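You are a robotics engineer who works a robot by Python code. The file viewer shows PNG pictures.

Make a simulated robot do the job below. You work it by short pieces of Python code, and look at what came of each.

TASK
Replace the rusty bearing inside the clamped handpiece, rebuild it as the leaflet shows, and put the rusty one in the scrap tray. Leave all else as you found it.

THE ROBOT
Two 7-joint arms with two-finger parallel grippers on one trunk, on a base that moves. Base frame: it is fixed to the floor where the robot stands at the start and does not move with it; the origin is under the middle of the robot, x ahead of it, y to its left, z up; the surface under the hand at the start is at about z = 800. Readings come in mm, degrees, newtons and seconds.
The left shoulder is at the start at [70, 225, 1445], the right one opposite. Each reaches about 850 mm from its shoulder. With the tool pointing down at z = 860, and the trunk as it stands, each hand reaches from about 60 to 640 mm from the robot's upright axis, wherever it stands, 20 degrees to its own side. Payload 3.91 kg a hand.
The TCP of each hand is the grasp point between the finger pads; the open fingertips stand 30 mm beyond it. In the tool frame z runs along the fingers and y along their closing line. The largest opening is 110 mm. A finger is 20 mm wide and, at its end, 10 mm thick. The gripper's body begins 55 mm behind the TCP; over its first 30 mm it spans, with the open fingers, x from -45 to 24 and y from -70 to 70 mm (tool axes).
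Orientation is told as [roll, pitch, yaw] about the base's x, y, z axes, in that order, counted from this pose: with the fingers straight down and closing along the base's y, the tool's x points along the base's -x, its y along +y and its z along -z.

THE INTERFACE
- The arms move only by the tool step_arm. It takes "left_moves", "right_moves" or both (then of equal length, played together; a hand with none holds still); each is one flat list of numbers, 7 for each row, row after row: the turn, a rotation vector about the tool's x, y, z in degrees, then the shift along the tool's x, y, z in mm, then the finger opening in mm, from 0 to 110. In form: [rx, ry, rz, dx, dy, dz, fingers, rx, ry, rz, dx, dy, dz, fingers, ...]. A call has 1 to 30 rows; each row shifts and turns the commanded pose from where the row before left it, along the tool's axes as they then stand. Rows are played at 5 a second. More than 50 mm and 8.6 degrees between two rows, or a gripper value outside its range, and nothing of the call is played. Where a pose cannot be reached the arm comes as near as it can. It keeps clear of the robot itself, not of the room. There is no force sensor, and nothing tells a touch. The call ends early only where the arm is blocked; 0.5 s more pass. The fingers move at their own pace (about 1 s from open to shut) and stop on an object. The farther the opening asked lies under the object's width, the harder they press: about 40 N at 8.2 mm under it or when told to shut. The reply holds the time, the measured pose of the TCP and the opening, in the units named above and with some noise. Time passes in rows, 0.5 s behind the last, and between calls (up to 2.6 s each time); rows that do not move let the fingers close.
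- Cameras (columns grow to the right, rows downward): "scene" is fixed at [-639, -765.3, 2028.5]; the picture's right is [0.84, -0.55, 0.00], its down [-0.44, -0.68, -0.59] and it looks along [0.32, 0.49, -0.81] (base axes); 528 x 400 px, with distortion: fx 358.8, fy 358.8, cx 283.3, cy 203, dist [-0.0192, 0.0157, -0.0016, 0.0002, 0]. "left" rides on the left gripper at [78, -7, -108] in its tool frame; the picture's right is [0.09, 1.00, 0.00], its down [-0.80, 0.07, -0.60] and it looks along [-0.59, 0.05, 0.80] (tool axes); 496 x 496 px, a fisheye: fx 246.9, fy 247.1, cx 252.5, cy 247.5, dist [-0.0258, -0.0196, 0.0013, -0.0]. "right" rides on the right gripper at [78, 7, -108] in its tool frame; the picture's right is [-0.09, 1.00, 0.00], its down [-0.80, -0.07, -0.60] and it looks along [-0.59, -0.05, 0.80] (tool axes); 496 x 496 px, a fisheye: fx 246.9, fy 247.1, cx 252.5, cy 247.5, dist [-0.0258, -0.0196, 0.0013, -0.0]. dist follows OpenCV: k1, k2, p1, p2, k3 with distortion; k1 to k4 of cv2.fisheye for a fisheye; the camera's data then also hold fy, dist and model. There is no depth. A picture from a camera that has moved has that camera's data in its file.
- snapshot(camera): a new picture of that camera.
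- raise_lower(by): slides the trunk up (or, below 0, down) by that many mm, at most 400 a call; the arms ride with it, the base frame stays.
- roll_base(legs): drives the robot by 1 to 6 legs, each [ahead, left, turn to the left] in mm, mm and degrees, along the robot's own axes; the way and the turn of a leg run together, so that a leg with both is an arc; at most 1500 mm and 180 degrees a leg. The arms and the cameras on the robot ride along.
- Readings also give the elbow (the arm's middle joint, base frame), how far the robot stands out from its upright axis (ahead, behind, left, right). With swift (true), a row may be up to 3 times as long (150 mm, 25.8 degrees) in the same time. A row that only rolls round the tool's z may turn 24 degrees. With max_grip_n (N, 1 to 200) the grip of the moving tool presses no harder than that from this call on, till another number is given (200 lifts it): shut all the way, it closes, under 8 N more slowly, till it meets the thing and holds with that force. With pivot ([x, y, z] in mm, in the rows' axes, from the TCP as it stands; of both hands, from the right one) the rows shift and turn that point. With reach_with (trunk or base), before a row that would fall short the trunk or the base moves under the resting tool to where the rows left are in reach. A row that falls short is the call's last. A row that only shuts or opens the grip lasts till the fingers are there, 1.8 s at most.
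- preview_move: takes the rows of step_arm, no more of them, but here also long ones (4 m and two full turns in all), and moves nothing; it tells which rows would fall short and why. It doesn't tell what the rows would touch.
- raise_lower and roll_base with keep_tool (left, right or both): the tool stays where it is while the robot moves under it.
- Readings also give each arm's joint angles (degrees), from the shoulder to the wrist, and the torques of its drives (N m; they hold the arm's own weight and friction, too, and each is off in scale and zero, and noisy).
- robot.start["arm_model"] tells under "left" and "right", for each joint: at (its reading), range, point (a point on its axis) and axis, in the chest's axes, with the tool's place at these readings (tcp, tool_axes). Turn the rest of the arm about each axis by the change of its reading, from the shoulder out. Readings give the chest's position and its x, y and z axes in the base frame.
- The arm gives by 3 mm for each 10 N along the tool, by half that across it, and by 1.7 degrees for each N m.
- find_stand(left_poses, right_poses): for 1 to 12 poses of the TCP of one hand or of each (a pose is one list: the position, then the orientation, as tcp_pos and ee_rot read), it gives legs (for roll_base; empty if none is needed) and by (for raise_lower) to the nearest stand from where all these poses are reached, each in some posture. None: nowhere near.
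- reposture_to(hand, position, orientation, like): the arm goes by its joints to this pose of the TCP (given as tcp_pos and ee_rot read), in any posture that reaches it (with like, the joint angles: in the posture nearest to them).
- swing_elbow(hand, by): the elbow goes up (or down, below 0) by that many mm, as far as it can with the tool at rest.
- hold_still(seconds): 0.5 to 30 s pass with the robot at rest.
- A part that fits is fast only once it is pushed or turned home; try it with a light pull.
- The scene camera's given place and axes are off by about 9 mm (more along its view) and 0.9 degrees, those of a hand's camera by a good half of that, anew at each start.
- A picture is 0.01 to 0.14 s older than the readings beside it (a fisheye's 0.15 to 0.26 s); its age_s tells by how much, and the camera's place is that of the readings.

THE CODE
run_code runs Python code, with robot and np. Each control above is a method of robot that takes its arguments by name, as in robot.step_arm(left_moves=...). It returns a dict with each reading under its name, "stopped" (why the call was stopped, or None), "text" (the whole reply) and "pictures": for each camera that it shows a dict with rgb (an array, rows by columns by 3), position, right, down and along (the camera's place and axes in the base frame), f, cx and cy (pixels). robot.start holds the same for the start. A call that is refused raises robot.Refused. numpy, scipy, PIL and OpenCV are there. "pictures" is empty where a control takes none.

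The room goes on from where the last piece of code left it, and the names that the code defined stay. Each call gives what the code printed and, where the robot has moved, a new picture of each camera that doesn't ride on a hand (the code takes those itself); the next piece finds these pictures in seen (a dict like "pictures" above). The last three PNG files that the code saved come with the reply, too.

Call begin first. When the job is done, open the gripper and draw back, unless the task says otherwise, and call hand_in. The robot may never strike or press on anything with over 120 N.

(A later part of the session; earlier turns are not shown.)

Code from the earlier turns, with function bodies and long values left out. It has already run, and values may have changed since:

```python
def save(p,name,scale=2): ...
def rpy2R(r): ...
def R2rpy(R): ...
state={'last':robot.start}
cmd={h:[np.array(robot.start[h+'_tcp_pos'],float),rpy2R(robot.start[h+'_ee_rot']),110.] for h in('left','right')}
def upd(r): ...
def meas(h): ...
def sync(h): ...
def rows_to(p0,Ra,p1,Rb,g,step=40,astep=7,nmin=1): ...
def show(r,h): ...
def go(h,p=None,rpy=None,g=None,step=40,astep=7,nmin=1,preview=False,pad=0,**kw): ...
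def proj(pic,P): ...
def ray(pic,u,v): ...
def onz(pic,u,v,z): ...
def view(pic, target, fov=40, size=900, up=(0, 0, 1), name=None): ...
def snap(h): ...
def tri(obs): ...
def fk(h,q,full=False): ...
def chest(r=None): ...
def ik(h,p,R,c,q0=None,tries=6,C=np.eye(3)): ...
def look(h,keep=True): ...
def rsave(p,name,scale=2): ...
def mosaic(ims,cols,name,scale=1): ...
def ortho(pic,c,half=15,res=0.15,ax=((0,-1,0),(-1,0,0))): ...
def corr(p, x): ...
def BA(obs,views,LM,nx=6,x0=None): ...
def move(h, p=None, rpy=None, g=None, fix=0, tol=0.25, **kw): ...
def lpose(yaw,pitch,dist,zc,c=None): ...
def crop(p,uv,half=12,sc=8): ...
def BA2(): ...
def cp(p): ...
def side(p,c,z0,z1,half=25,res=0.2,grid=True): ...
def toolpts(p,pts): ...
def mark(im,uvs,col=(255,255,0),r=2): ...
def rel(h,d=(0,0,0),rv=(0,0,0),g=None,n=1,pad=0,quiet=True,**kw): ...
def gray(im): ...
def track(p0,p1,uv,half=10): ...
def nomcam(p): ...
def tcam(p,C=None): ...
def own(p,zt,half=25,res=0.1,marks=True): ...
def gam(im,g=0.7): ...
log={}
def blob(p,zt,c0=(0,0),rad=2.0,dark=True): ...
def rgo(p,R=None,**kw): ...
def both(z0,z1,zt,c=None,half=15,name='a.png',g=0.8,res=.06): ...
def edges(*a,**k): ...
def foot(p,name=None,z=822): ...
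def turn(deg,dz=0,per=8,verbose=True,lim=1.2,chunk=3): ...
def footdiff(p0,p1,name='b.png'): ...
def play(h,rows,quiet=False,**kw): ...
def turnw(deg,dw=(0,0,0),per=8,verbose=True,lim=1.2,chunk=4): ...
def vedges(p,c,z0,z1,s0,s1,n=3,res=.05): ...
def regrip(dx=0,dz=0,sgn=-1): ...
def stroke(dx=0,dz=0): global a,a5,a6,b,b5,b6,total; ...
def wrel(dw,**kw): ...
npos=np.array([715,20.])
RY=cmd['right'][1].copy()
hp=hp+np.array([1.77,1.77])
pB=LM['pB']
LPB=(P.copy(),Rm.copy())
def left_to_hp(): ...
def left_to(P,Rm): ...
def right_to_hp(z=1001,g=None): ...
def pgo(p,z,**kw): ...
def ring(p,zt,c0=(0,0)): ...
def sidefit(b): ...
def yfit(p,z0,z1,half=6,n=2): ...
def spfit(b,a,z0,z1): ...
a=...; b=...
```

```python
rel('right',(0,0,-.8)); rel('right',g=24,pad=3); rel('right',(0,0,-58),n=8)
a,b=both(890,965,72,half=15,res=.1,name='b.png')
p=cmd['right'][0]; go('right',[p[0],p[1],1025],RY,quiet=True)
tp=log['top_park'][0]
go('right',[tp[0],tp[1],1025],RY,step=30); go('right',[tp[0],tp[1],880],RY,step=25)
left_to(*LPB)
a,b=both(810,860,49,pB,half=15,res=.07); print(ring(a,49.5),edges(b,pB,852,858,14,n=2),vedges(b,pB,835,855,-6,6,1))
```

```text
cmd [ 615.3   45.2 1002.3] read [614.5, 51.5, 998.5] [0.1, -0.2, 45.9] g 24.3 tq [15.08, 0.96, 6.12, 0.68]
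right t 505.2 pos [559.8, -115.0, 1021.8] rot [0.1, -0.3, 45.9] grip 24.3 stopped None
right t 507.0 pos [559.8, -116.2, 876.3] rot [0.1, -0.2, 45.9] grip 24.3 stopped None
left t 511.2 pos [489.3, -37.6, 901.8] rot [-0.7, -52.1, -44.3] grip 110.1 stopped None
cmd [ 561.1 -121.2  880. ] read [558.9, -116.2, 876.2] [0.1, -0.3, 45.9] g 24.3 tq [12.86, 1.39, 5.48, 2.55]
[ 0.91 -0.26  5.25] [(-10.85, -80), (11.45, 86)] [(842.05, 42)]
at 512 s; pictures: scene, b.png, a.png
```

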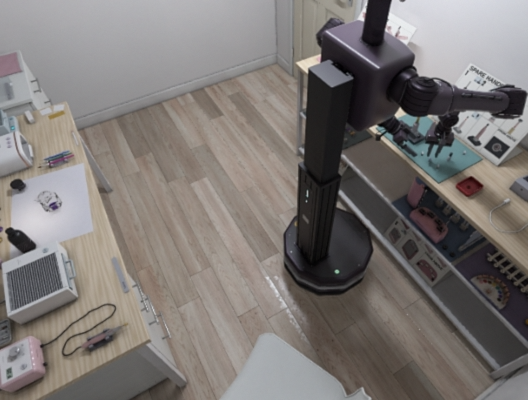

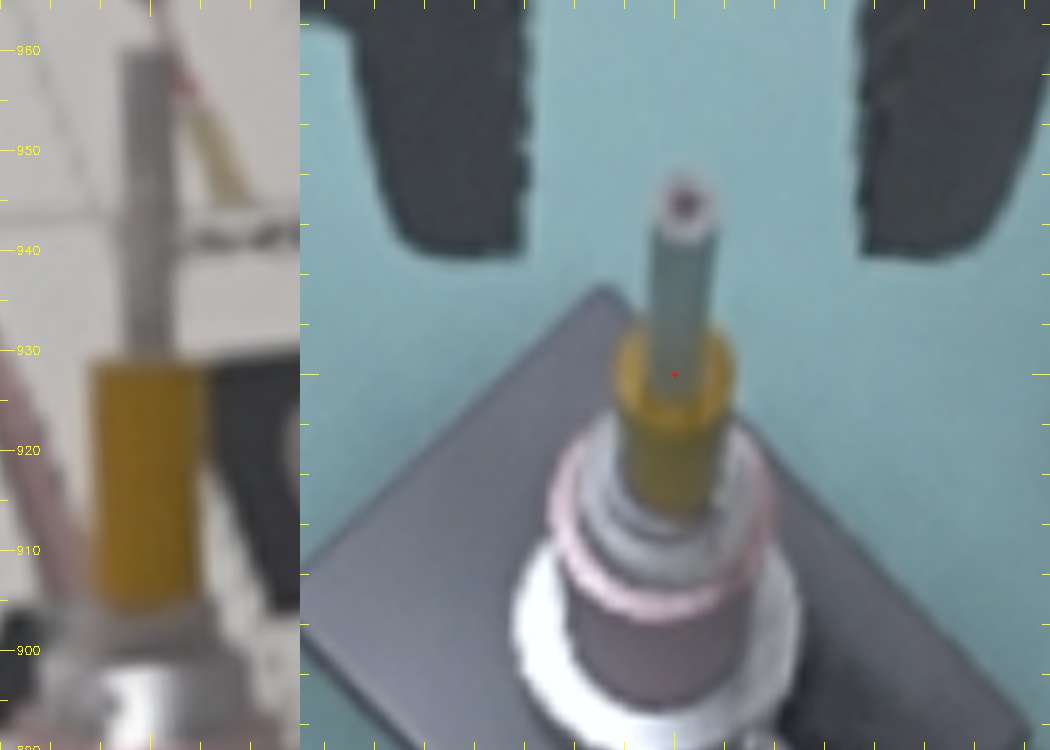

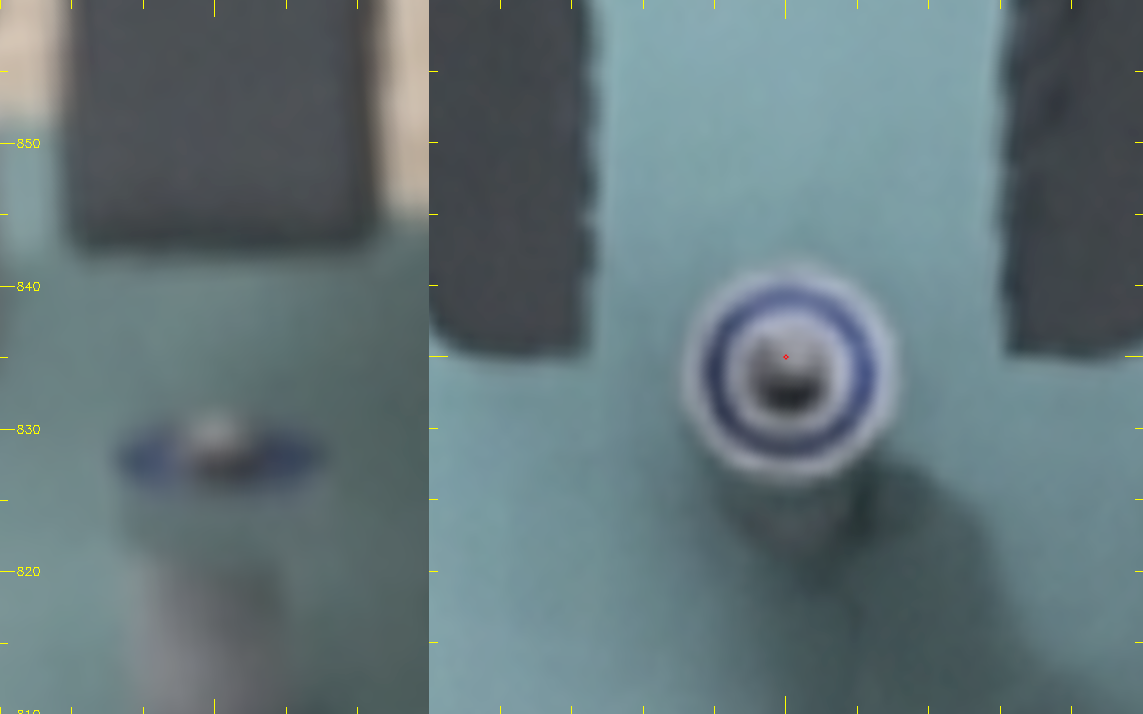

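```python
rel('right',(.6,-.2,23.2),n=8)
a,b=both(810,850,25.7,pB,half=15,res=.06,name='b.png'); e=ring(a,25.7); print(e)
if abs(e[1])>.6 or abs(e[0])>1.2:
    rel('right',(e[0]*.7,e[1]*.7,0),n=2); a,b=both(810,850,25.7,pB,half=15,res=.06,name='b.png'); print(ring(a,25.7))
rel('right',g=0,pad=2,max_grip_n=22)
a,b=both(810,850,25.7,pB,half=15,res=.06,name='a.png'); print(ring(a,25.7))
```

```text
cmd [ 560.8 -121.8  856.8] read [558.7, -115.7, 854.0] [0.1, -0.3, 45.9] g 24.3 tq [13.19, 0.52, 5.33, 2.34]
[ 1.68 -0.77  5.17]
cmd [ 560.4 -123.   856.8] read [558.9, -116.0, 853.1] [0.1, -0.3, 45.9] g 24.3 tq [13.29, 0.51, 5.28, 2.78]
[ 0.25 -0.89  5.2 ]
cmd [ 560.4 -123.   856.8] read [558.6, -116.6, 853.7] [0.0, -0.3, 45.9] g 14.2 tq [12.56, 0.62, 4.85, 2.72]
[-0.44  0.14  5.25]
at 518 s; pictures: scene, b.png, a.png
```

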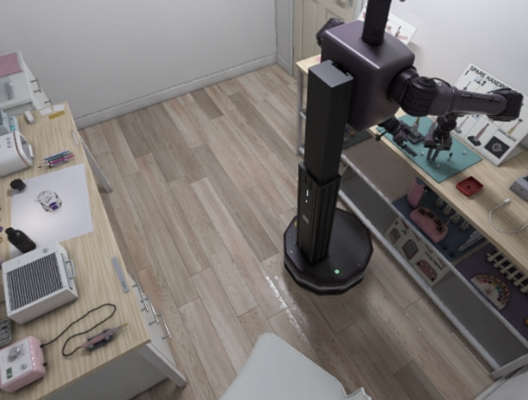

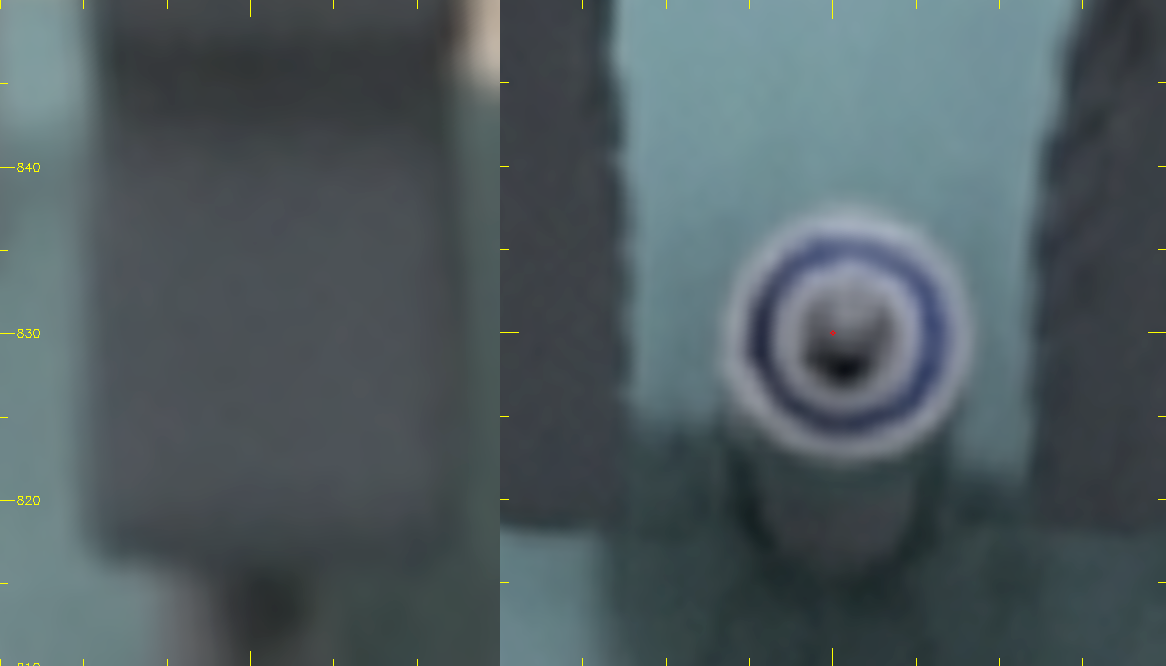

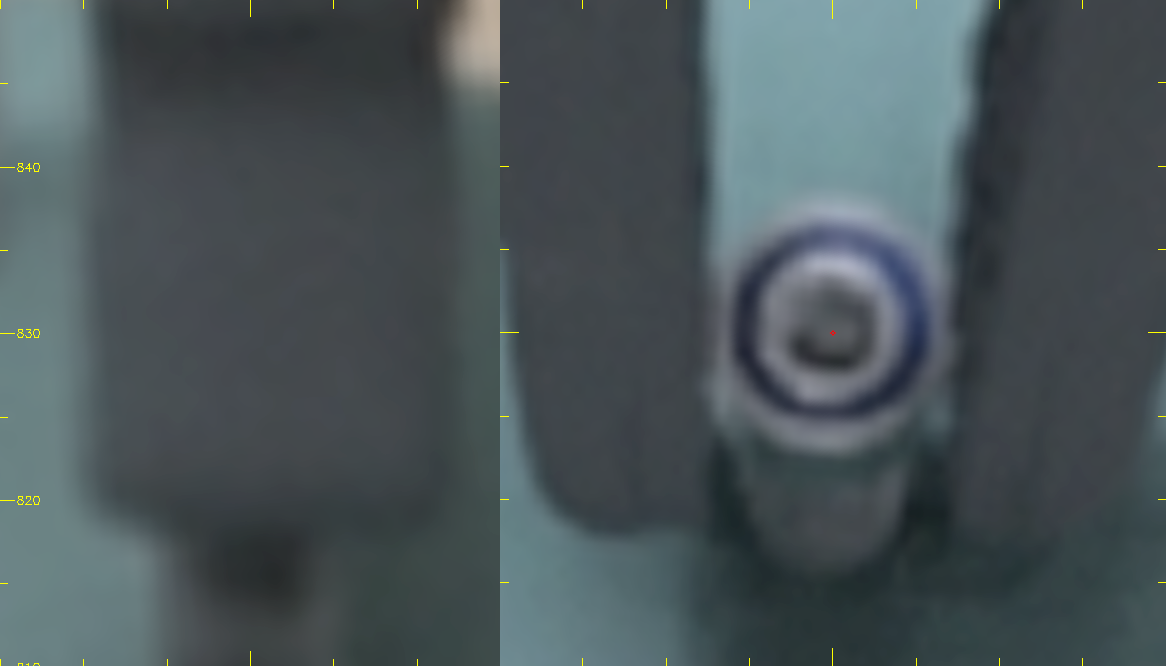

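```python
rel('right',(0,0,-14),n=6); rel('right',(0,0,-45),n=4)
left_to_hp(); HC=np.array([615.0,45.3]); right_to_hp(z=997)
a,b=both(945,985,25.7,half=15,res=.06,name='a.png'); sidefit(b); print(ring(a,25.7),yfit(a,50,62))
```

```text
left t 524.8 pos [539.1, 131.2, 965.6] rot [-0.5, -58.0, -44.7] grip 110.1 stopped None
right t 530.2 pos [612.5, 52.3, 993.6] rot [-0.1, -0.2, 45.9] grip 14.2 stopped None
cmd [615.   45.3 997. ] read [612.0, 51.9, 992.9] [0.0, -0.2, 45.9] g 14.2 tq [15.15, 0.5, 5.86, -0.15]
finger [(-9.5, -86), (12.45, 89)] spindle [(-2.4, -49), (2.95, 64)] d 1.2 tip [(963.7, 103)] [(960.95, -80)]
[-0.44  0.12  5.25] ([-5.6, 2.1], -1.75)
at 531 s; pictures: scene, a.png
```

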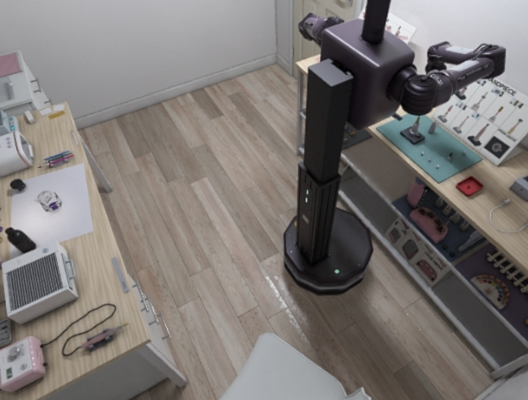

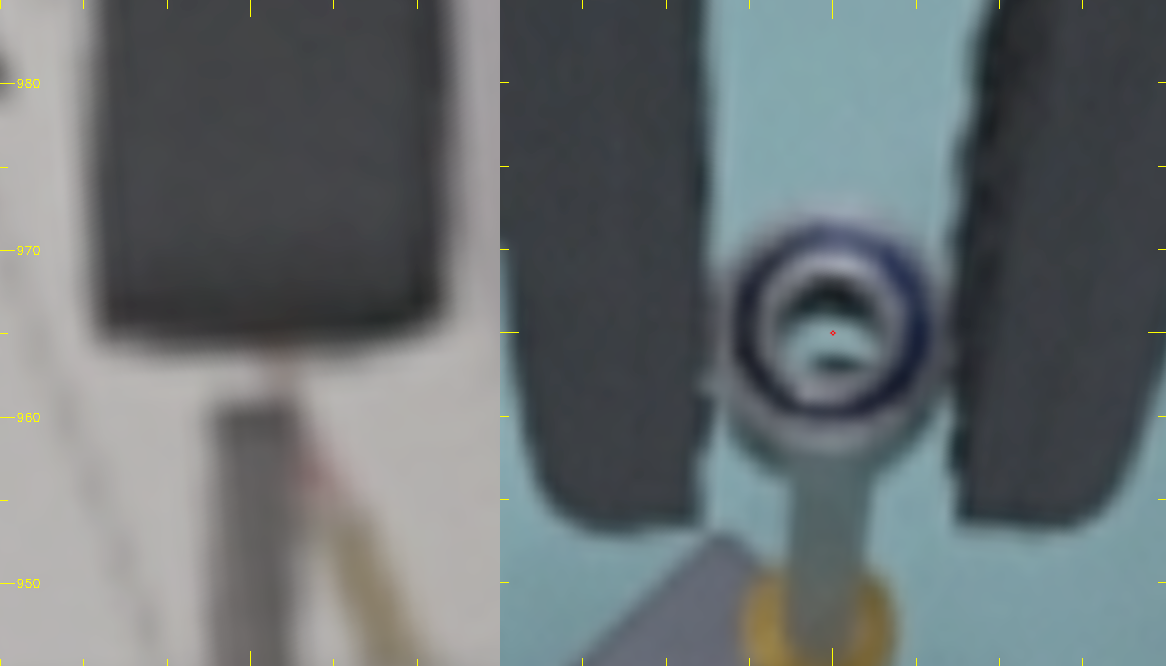

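```python
rel('right',(-.45,-.5,.8),n=2)
a,b=both(945,985,25.7,half=15,res=.06,name='a.png'); sidefit(b); print(ring(a,25.7),yfit(a,47,54,5))
```

```text
cmd [615.7  45.3 996.2] read [613.1, 52.5, 992.6] [0.0, -0.2, 45.9] g 14.2 tq [15.06, 1.07, 5.94, 0.6]
finger [(-10.3, -103), (11.4, 89)] spindle [(-2.3, -53), (3.05, 69)] d 0.17 tip [(962.8, 83)] [(960.6, -75)]
[-0.43  0.11  5.25] ([-3.35, 2.35], -0.5)
at 532 s; pictures: scene, a.png
```

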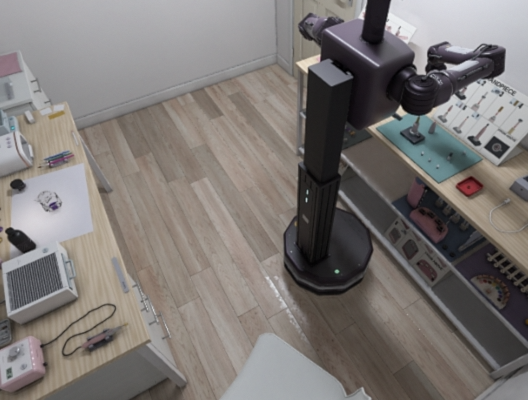

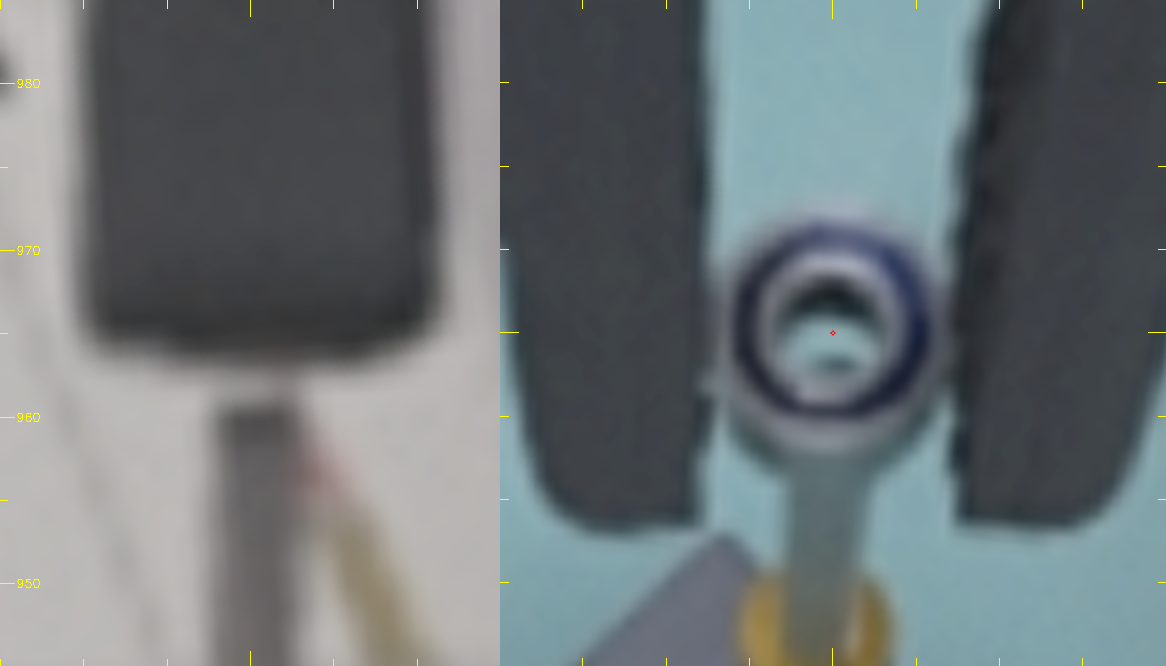

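```python
rel('right',(.2,-.3,.5),n=1); rel('right',(0,0,4.5),n=4)
a,b=both(945,985,25.7,half=15,res=.06,name='a.png'); print(ring(a,25.7),vedges(b,hp,952,966,-7,-4,1))
```

```text
cmd [615.7  44.9 991.2] read [613.0, 53.7, 990.9] [0.0, -0.3, 45.9] g 14.2 tq [11.64, 0.9, 3.66, 0.47]
[-0.62  0.12  5.16] [(960.8, 91)]
at 534 s; pictures: scene, a.png
```

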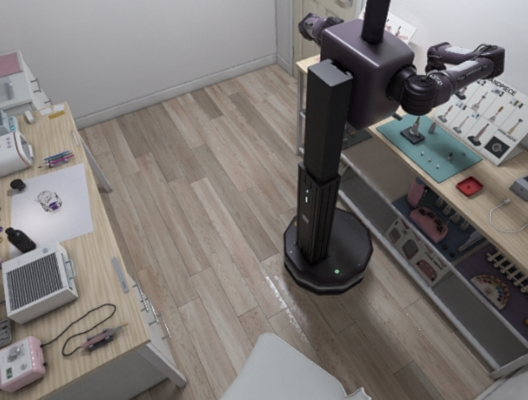

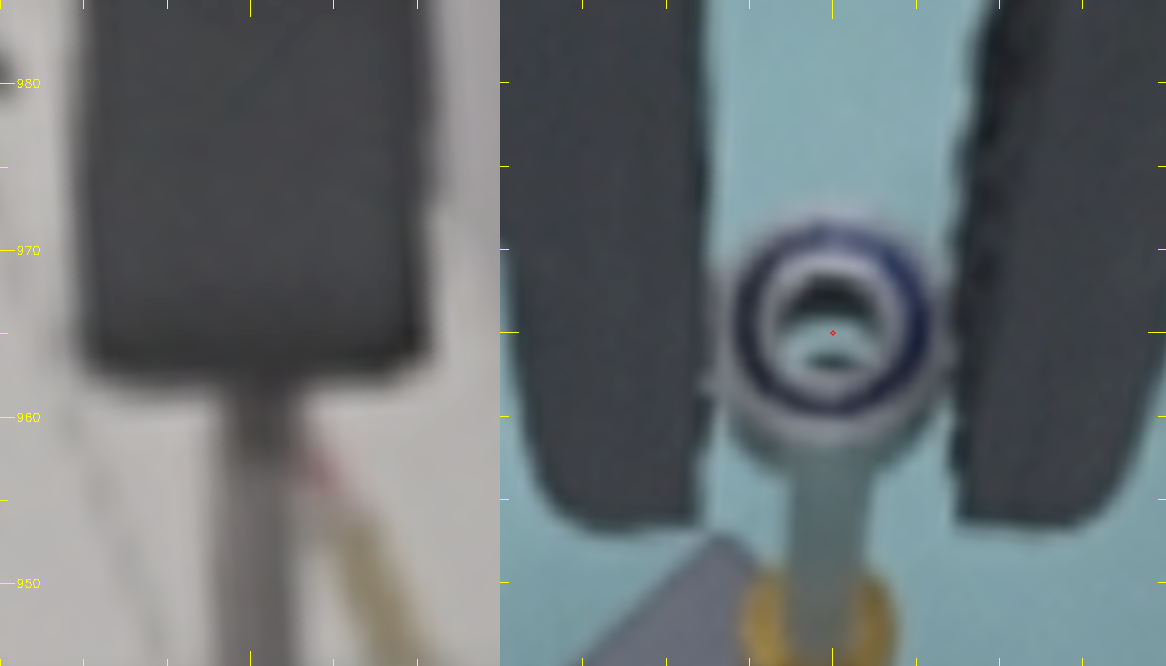

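```python
sidefit(b)
rel('right',(0,0,-4.5),n=3); rel('right',(.7,-.2,0),n=2)
a,b=both(945,985,25.7,half=15,res=.06,name='a.png'); sidefit(b); print(ring(a,25.7),yfit(a,47,54,5))
```

```text
finger [(-11.05, -94), (11.05, 81)] spindle [(-2.1, -50), (3.1, 61)] d -0.5 tip [(962.1, 53)] [(957.2, 20)]
cmd [615.4  44.3 995.7] read [613.6, 51.2, 992.3] [0.0, -0.2, 45.9] g 14.2 tq [15.17, 1.06, 6.15, 0.63]
finger [(-10.25, -100), (11.6, 80)] spindle [(-2.3, -57), (3.0, 73)] d 0.32 tip [(962.75, 90)] [(960.65, -30)]
[-0.68  0.13  5.14] ([-2.65, 3.1], 0.23)
at 536 s; pictures: scene, a.png
```

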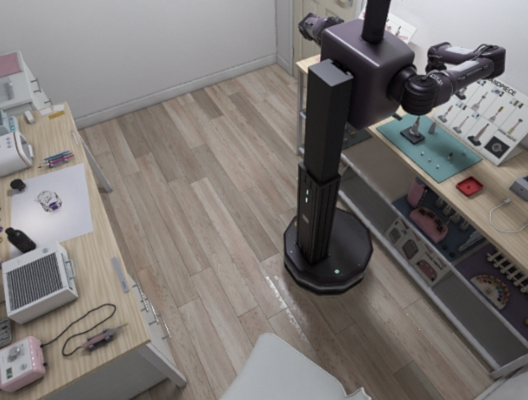

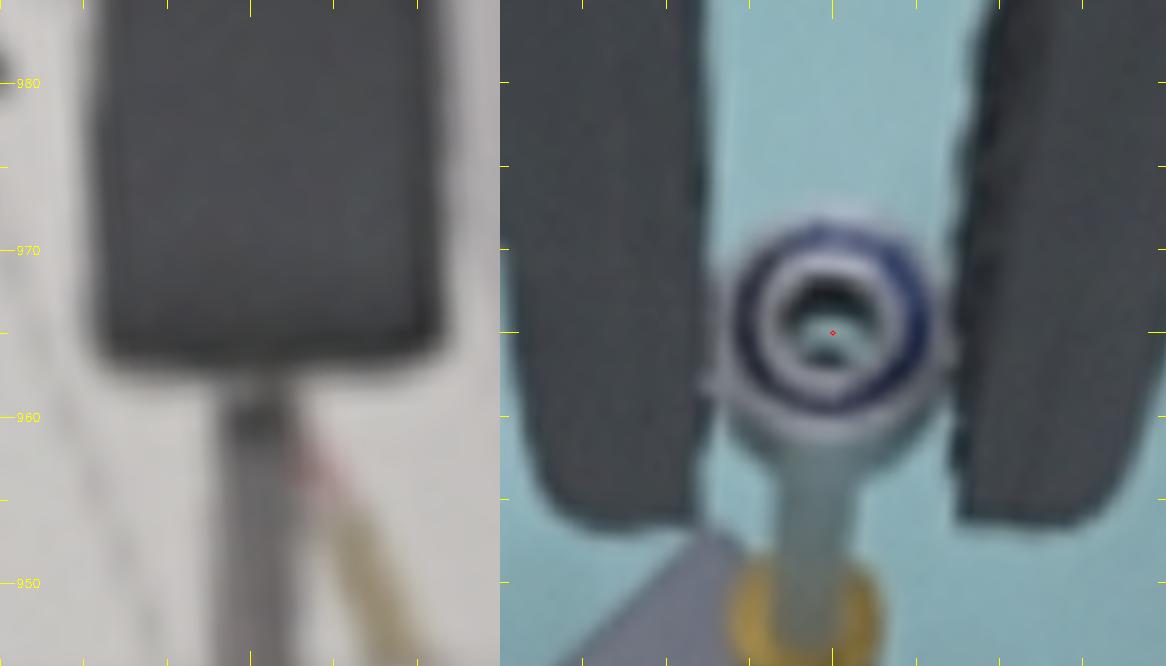

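```python
for d in ((.3,.1,1.2),(.1,0,1.2),(0,0,1.2),(0,0,1.2)):
    rel('right',d,n=2)
    a,b=both(945,985,25.7,half=15,res=.06,name='a.png'); f=edges(b,hp,976,982,n=2); s=edges(b,hp,934,941,6,n=2)
    print('d',round((f[0][0]+f[1][0]-s[0][0]-s[1][0])/2,2),ring(a,25.7),yfit(a,45,50,5),vedges(b,hp,952,966,-7,-4,1))
    if state['last']['right_joint torques'][0]<13.3: break
```

```text
cmd [615.1  44.1 994.5] read [613.2, 51.0, 990.8] [0.0, -0.2, 45.9] g 14.2 tq [15.37, 0.52, 5.87, 0.27]
d 0.75 [-0.7   0.15  5.14] ([-2.65, 3.0], 0.18) [(960.8, 107)]
cmd [615.1  44.1 993.3] read [612.5, 50.0, 990.1] [0.0, -0.2, 45.9] g 14.2 tq [14.89, 0.84, 5.8, 0.34]
d 1.6 [-0.67  0.14  5.16] ([-2.65, 3.05], 0.2) [(960.65, 86)]
cmd [615.1  44.1 992.1] read [612.3, 51.1, 989.3] [0.0, -0.3, 45.9] g 14.2 tq [14.49, 2.03, 5.17, 0.42]
d 1.57 [-0.68  0.15  5.13] ([-2.65, 3.1], 0.23) [(959.75, 96)]
cmd [615.1  44.1 990.9] read [612.7, 50.3, 986.7] [0.0, -0.3, 45.9] g 14.2 tq [15.1, 2.39, 5.36, 0.59]
d 1.57 [-0.66  0.14  5.11] ([-3.1, 3.8], 0.35) [(957.8, 90)]
at 542 s; pictures: scene, a.png
```

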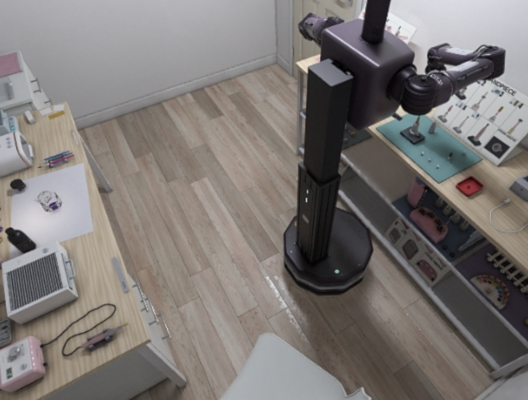

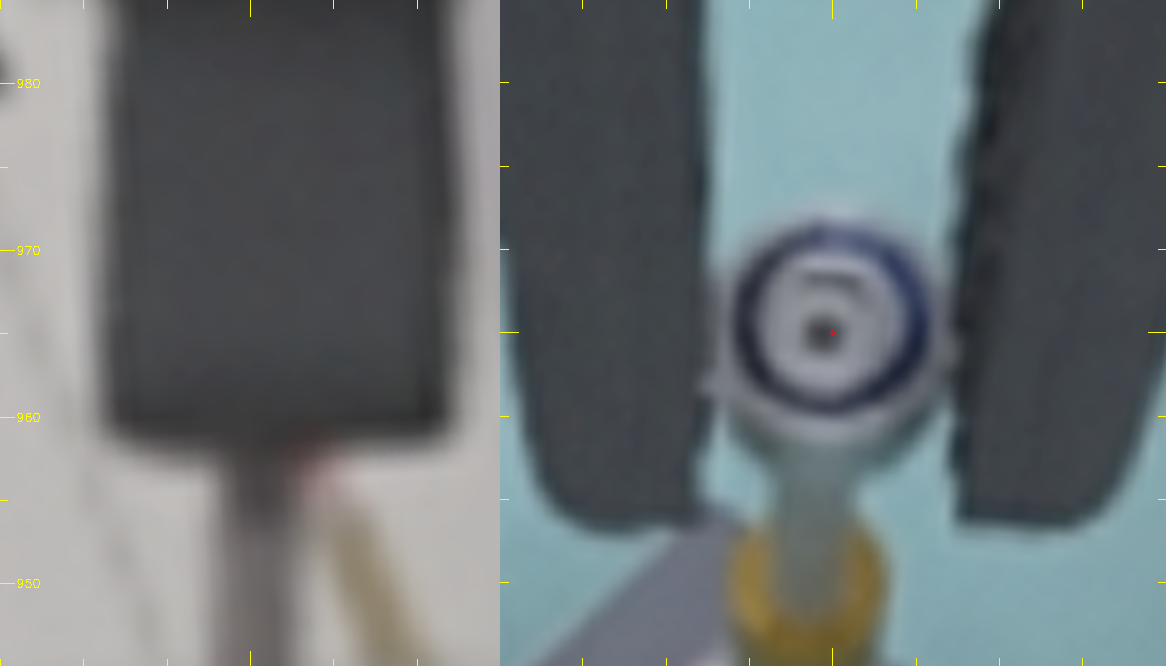

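```python
rel('right',(-.3,.3,6),n=5); a,b=both(930,970,25.7,half=15,res=.06,name='b.png'); print(ring(a,25.7),vedges(b,hp,945,960,-7,-4,1))
if state['last']['right_joint torques'][0]>13.3:
    rel('right',(0,0,19),n=9); a,b=both(915,955,25.7,half=15,res=.06,name='a.png'); print(ring(a,25.7),vedges(b,hp,925,940,-8,-6.5,1))
```

```text
cmd [615.   44.5 984.9] read [613.1, 51.6, 981.4] [-0.2, -0.1, 45.9] g 14.2 tq [15.13, 0.12, 6.5, 0.58]
[-0.8   0.1   5.17] [(951.75, 93)]
cmd [615.   44.5 965.9] read [612.7, 51.5, 962.7] [-0.1, 0.0, 45.9] g 14.2 tq [15.23, 0.78, 6.49, -0.11]
[-0.77  0.08  5.16] [(932.8, 105)]
at 546 s; pictures: scene, b.png, a.png
```

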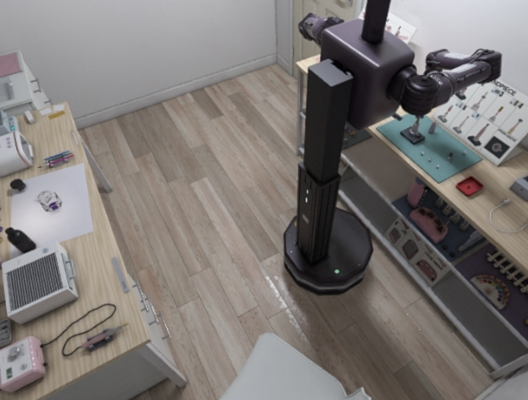

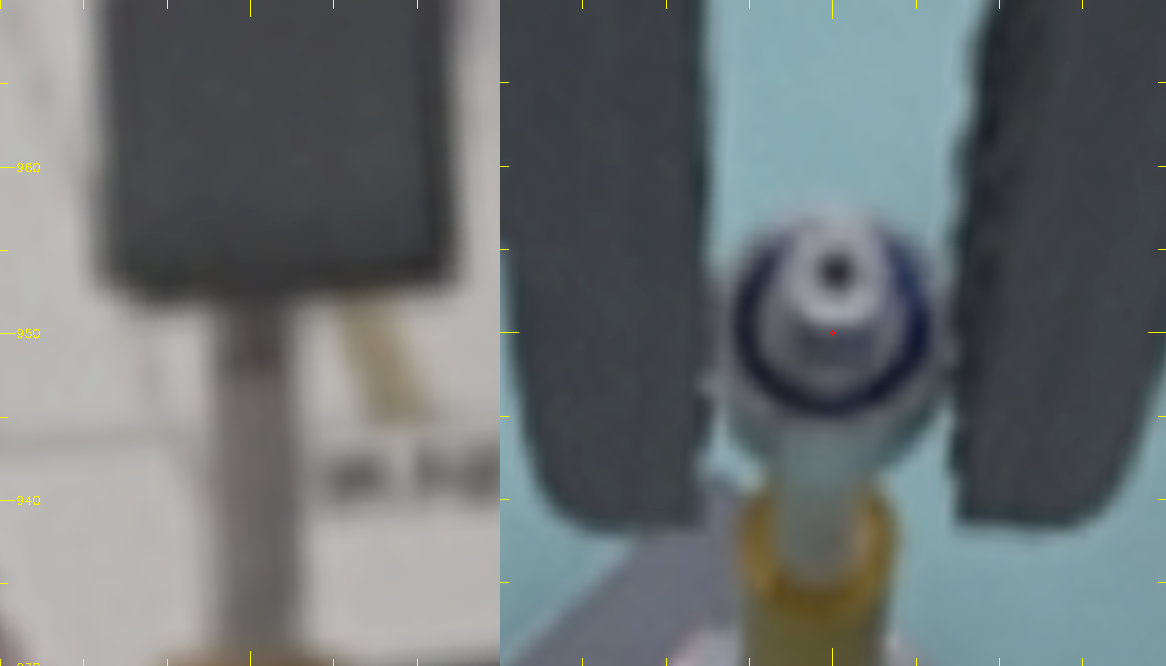

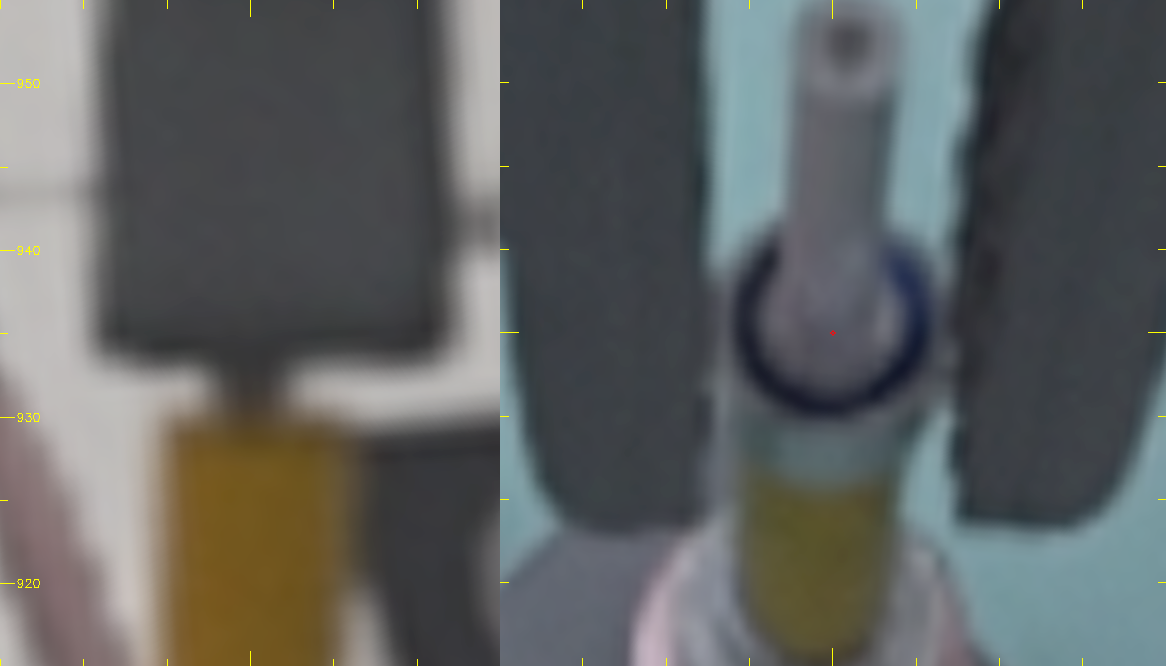

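```python
for d in (3,1.3):
    rel('right',(0,0,d),n=2); a,b=both(915,955,25.7,half=15,res=.06,name='a.png'); print(ring(a,25.7),vedges(b,hp,922,936,-9,-6.5,1))
rel('right',g=26,pad=3); rel('right',(0,0,-45),n=6)
a,b=both(885,965,71,half=17,res=.1,name='b.png')
mosaic([gam(side(log['nose_up'][2][3],hp,885,965,17,.1)[0]),gam(side(b,hp,885,965,17,.1)[0])],2,'a.png')
```

```text
cmd [615.   44.5 962.9] read [613.4, 51.1, 959.0] [-0.2, -0.1, 45.9] g 14.2 tq [14.66, -0.37, 6.33, 1.08]
[-0.81  0.08  5.18] [(930.8, 98)]
cmd [615.   44.5 961.6] read [613.5, 51.1, 958.9] [-0.1, -0.1, 45.9] g 14.2 tq [13.54, -0.08, 5.76, 0.53]
[-0.8   0.06  5.2 ] [(930.8, 94)]
cmd [ 615.    44.5 1006.6] read [612.2, 52.2, 1002.5] [-0.1, 0.0, 45.9] g 26.2 tq [14.52, 0.84, 5.95, 0.32]
at 552 s; pictures: scene, b.png, a.png
```

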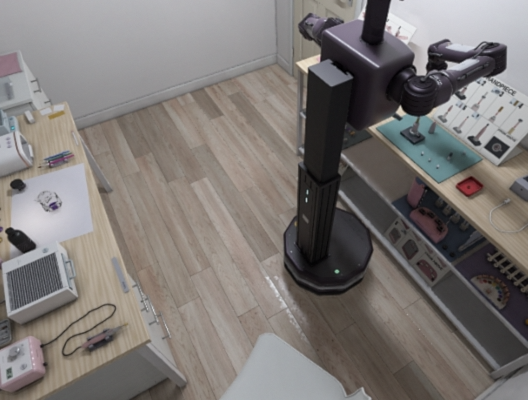

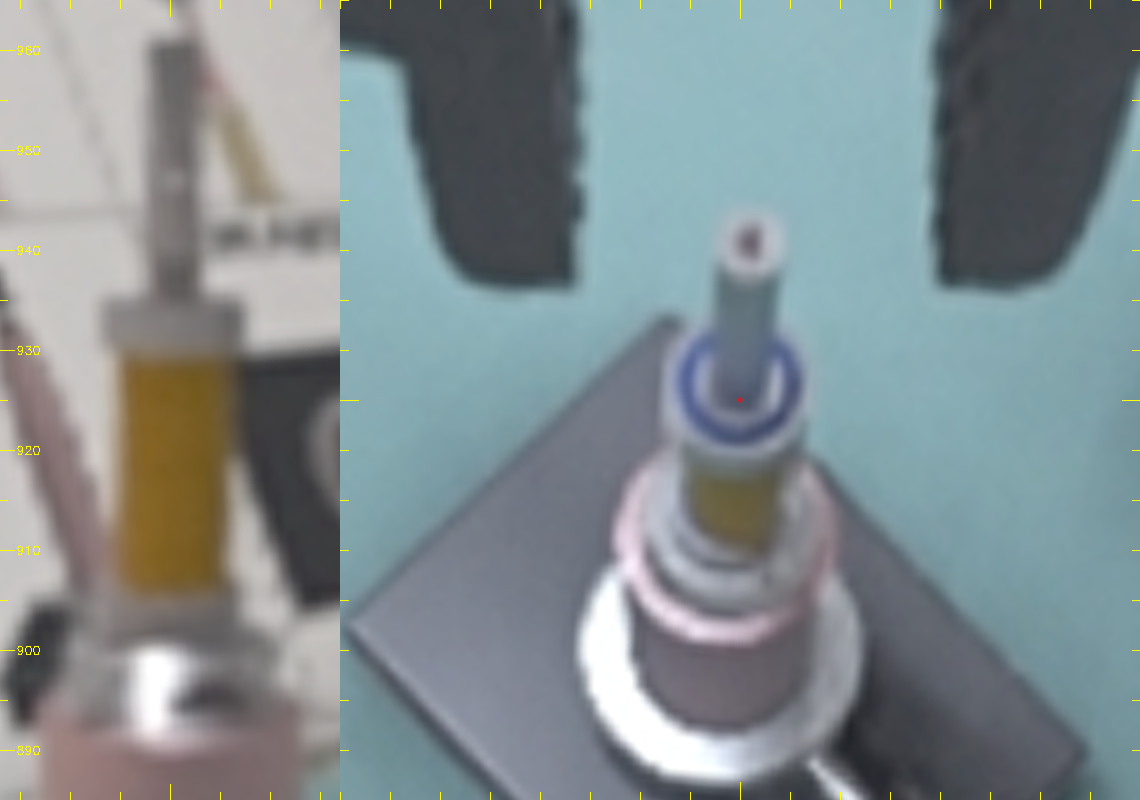

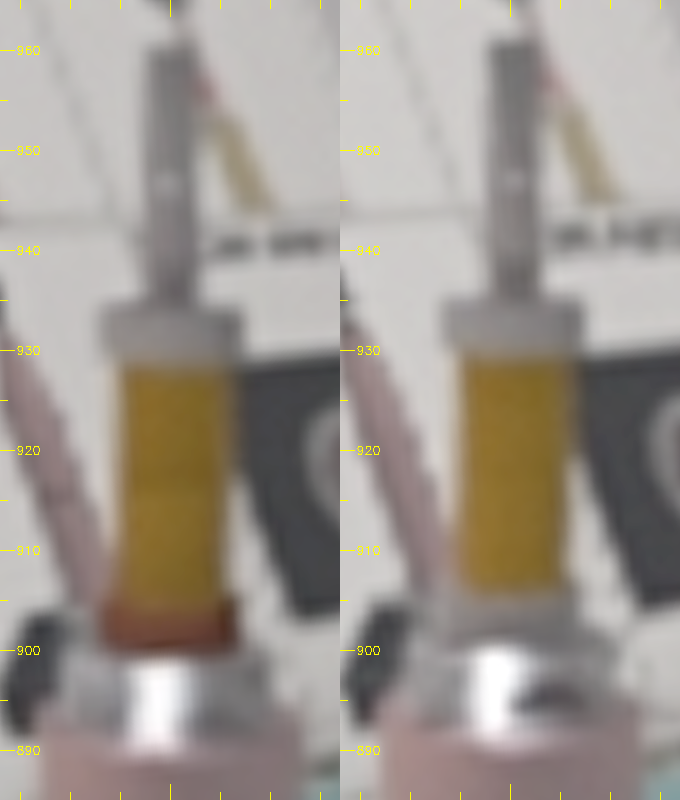

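```python
log['stack']=(cmd['right'][0].copy(),a,b); print(blob(a,43,(0,0)))
p=cmd['right'][0]; go('right',[p[0],p[1],1025],RY,quiet=True,g=46)
go('right',[718,20,1025],RY,step=25); go('right',[718,20,920],RY,step=20)
a,b=both(795,885,44,npos,half=25,res=.12,name='b.png'); e=blob(a,44,(0,0),4.5); print(e)
rel('right',(e[0]*.8,e[1]*.8,15),n=3); rel('right',(0,0,56.5),n=8)
a,b=both(795,885,-28,npos,half=25,res=.12,name='a.png'); print(blob(a,-27,(0,0),4.5),blob(log['nose_open'][0],-28,(0,0),4.5))
```

```text
[-0.74  0.06]
right t 553.9 pos [716.2, 26.7, 1021.0] rot [-0.1, 0.2, 45.9] grip 46.0 stopped None
right t 555.6 pos [715.5, 27.3, 915.1] rot [-0.1, 0.1, 45.9] grip 46.0 stopped None
cmd [718.  20. 920.] read [715.7, 27.2, 915.3] [-0.1, 0.1, 46.0] g 46.0 tq [17.72, 0.14, 3.21, -1.11]
[ 1.36 -1.56]
cmd [718.1  18.4 848.5] read [716.9, 23.7, 843.7] [-0.1, 0.1, 45.9] g 46.0 tq [16.34, -2.12, 1.52, -1.71]
[-1.7  0.1] [ 1.21 -0.61]
at 560 s; pictures: scene, b.png, a.png
```

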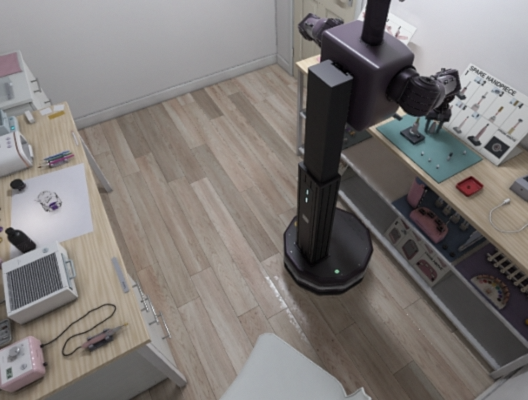

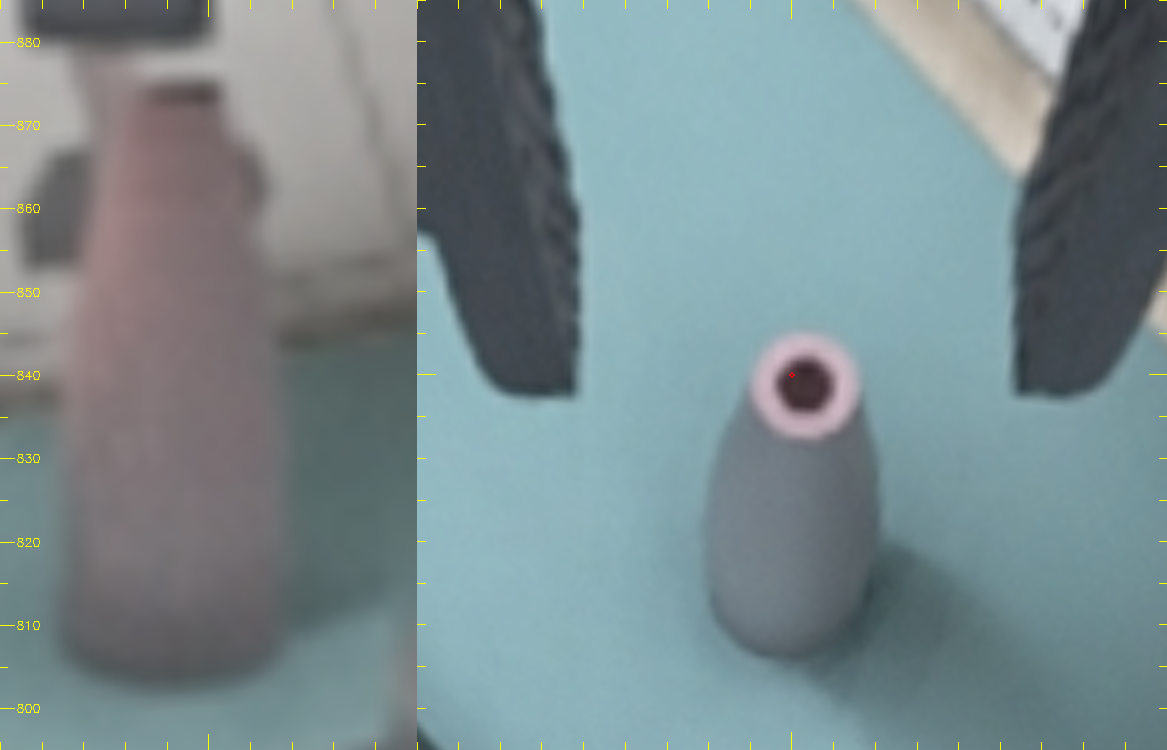

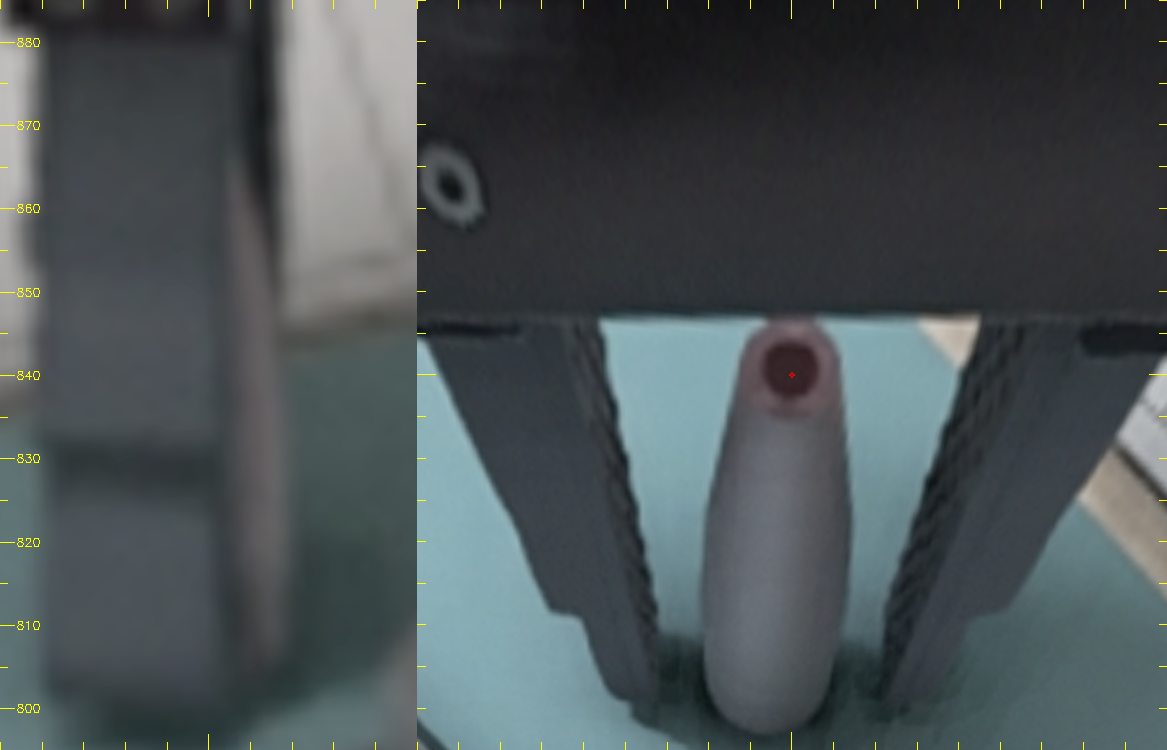

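```python
rel('right',(-.3,0,0)); rel('right',g=0,pad=2,max_grip_n=35)
rel('right',(0,0,-20),n=4)
p=cmd['right'][0]; go('right',[p[0],p[1],1035],RY,step=25)
HC=np.array([615.2,44.8]); go('right',[HC[0],HC[1],1035],RY,step=20); go('right',[HC[0],HC[1],1010],RY,step=8)
a,b=both(925,1005,40,half=20,res=.1,name='a.png'); print(blob(a,-28,(0,0),4.5))
def nosefit(b,z0,z1):
    f=edges(b,hp,z0,z1,18,n=2); s=edges(b,hp,876,886,18,n=2); s2=edges(b,hp,936,941,6,n=2)
    print('nose',f,'body',s,'spindle',s2,'c',round((f[0][0]+f[1][0])/2,2),round((s[0][0]+s[1][0])/2,2),round((s2[0][0]+s2[1][0])/2,2))
nosefit(b,971,976); nosefit(b,990,998); print(vedges(b,hp,962,975,-11,-6,1),yfit(a,28,36,16),yfit(a,70,76,5))
```

```text
right t 566.8 pos [716.0, 25.3, 1031.5] rot [0.1, 0.1, 46.1] grip 26.0 stopped None
right t 568.5 pos [613.7, 49.7, 1030.8] rot [0.0, 0.0, 45.9] grip 26.0 stopped None
right t 569.7 pos [613.4, 50.5, 1005.9] rot [0.0, 0.1, 46.0] grip 26.0 stopped None
cmd [ 615.2   44.8 1010. ] read [613.6, 50.5, 1006.2] [0.0, 0.1, 46.0] g 26.0 tq [15.66, 0.94, 6.51, 0.66]
[-0.62 -0.03]
nose [(-11.05, -42), (15.65, 35)] body [(-12.6, -10), (13.3, 14)] spindle [(-2.45, -56), (2.8, 64)] c 2.3 0.35 0.17
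nose [(-10.45, -47), (-9.4, -51)] body [(-12.6, -10), (13.3, 14)] spindle [(-2.45, -56), (2.8, 64)] c -9.93 0.35 0.17
[(971.3, 46)] ([-14.15, 15.0], 0.42) ([-3.8, 2.9], -0.45)
at 570 s; pictures: scene, a.png
```

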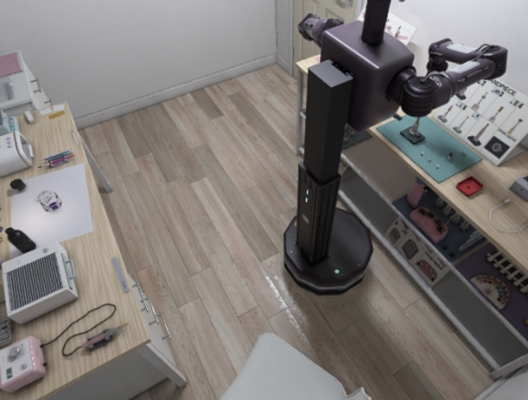

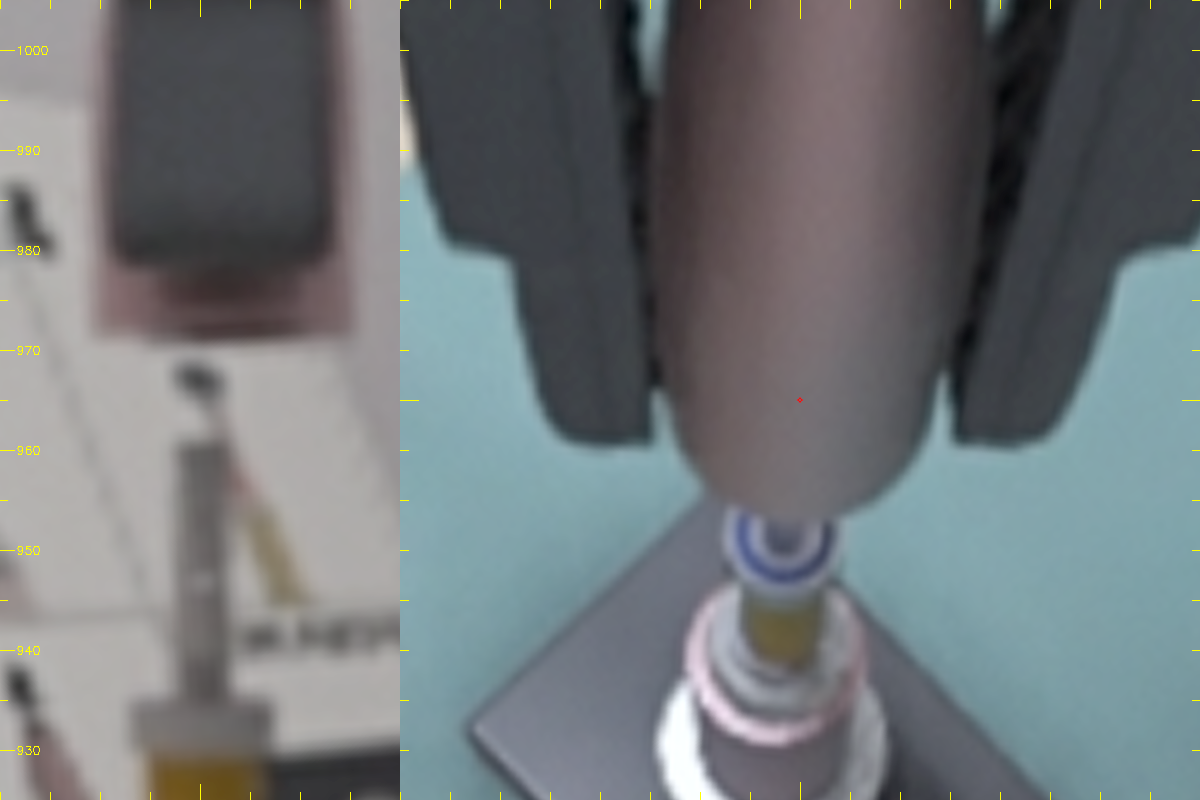

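```python
e=ring(a,74.5,(-2,0)); print(e)
rel('right',(-1.8,float(np.clip(e[1],-1,1)),5),n=3); rel('right',(0,0,26),n=9)
a,b=both(900,960,40,half=20,res=.08,name='a.png'); nosefit(b,941,945)
print(vedges(b,hp,935,945,-12,-9,1),'spacer',edges(b,hp,915,925,8,n=2),'y',yfit(a,64,72,8),yfit(a,95,105,16))
```

```text
[-2.01  0.45  5.22]
cmd [616.1  46.4 979. ] read [614.0, 52.3, 974.2] [0.0, 0.1, 46.0] g 26.0 tq [15.49, 0.86, 6.5, 0.26]
nose [(-12.7, -48), (13.55, 51)] body [(-12.45, -11), (13.4, 18)] spindle [(-2.2, -75), (2.8, 76)] c 0.43 0.48 0.3
[(940.25, 60)] spacer [(-5.05, -74), (7.5, -36)] y ([-7.15, 5.15], -1.0) ([8.55, 14.85], 11.7)
at 574 s; pictures: scene, a.png
```

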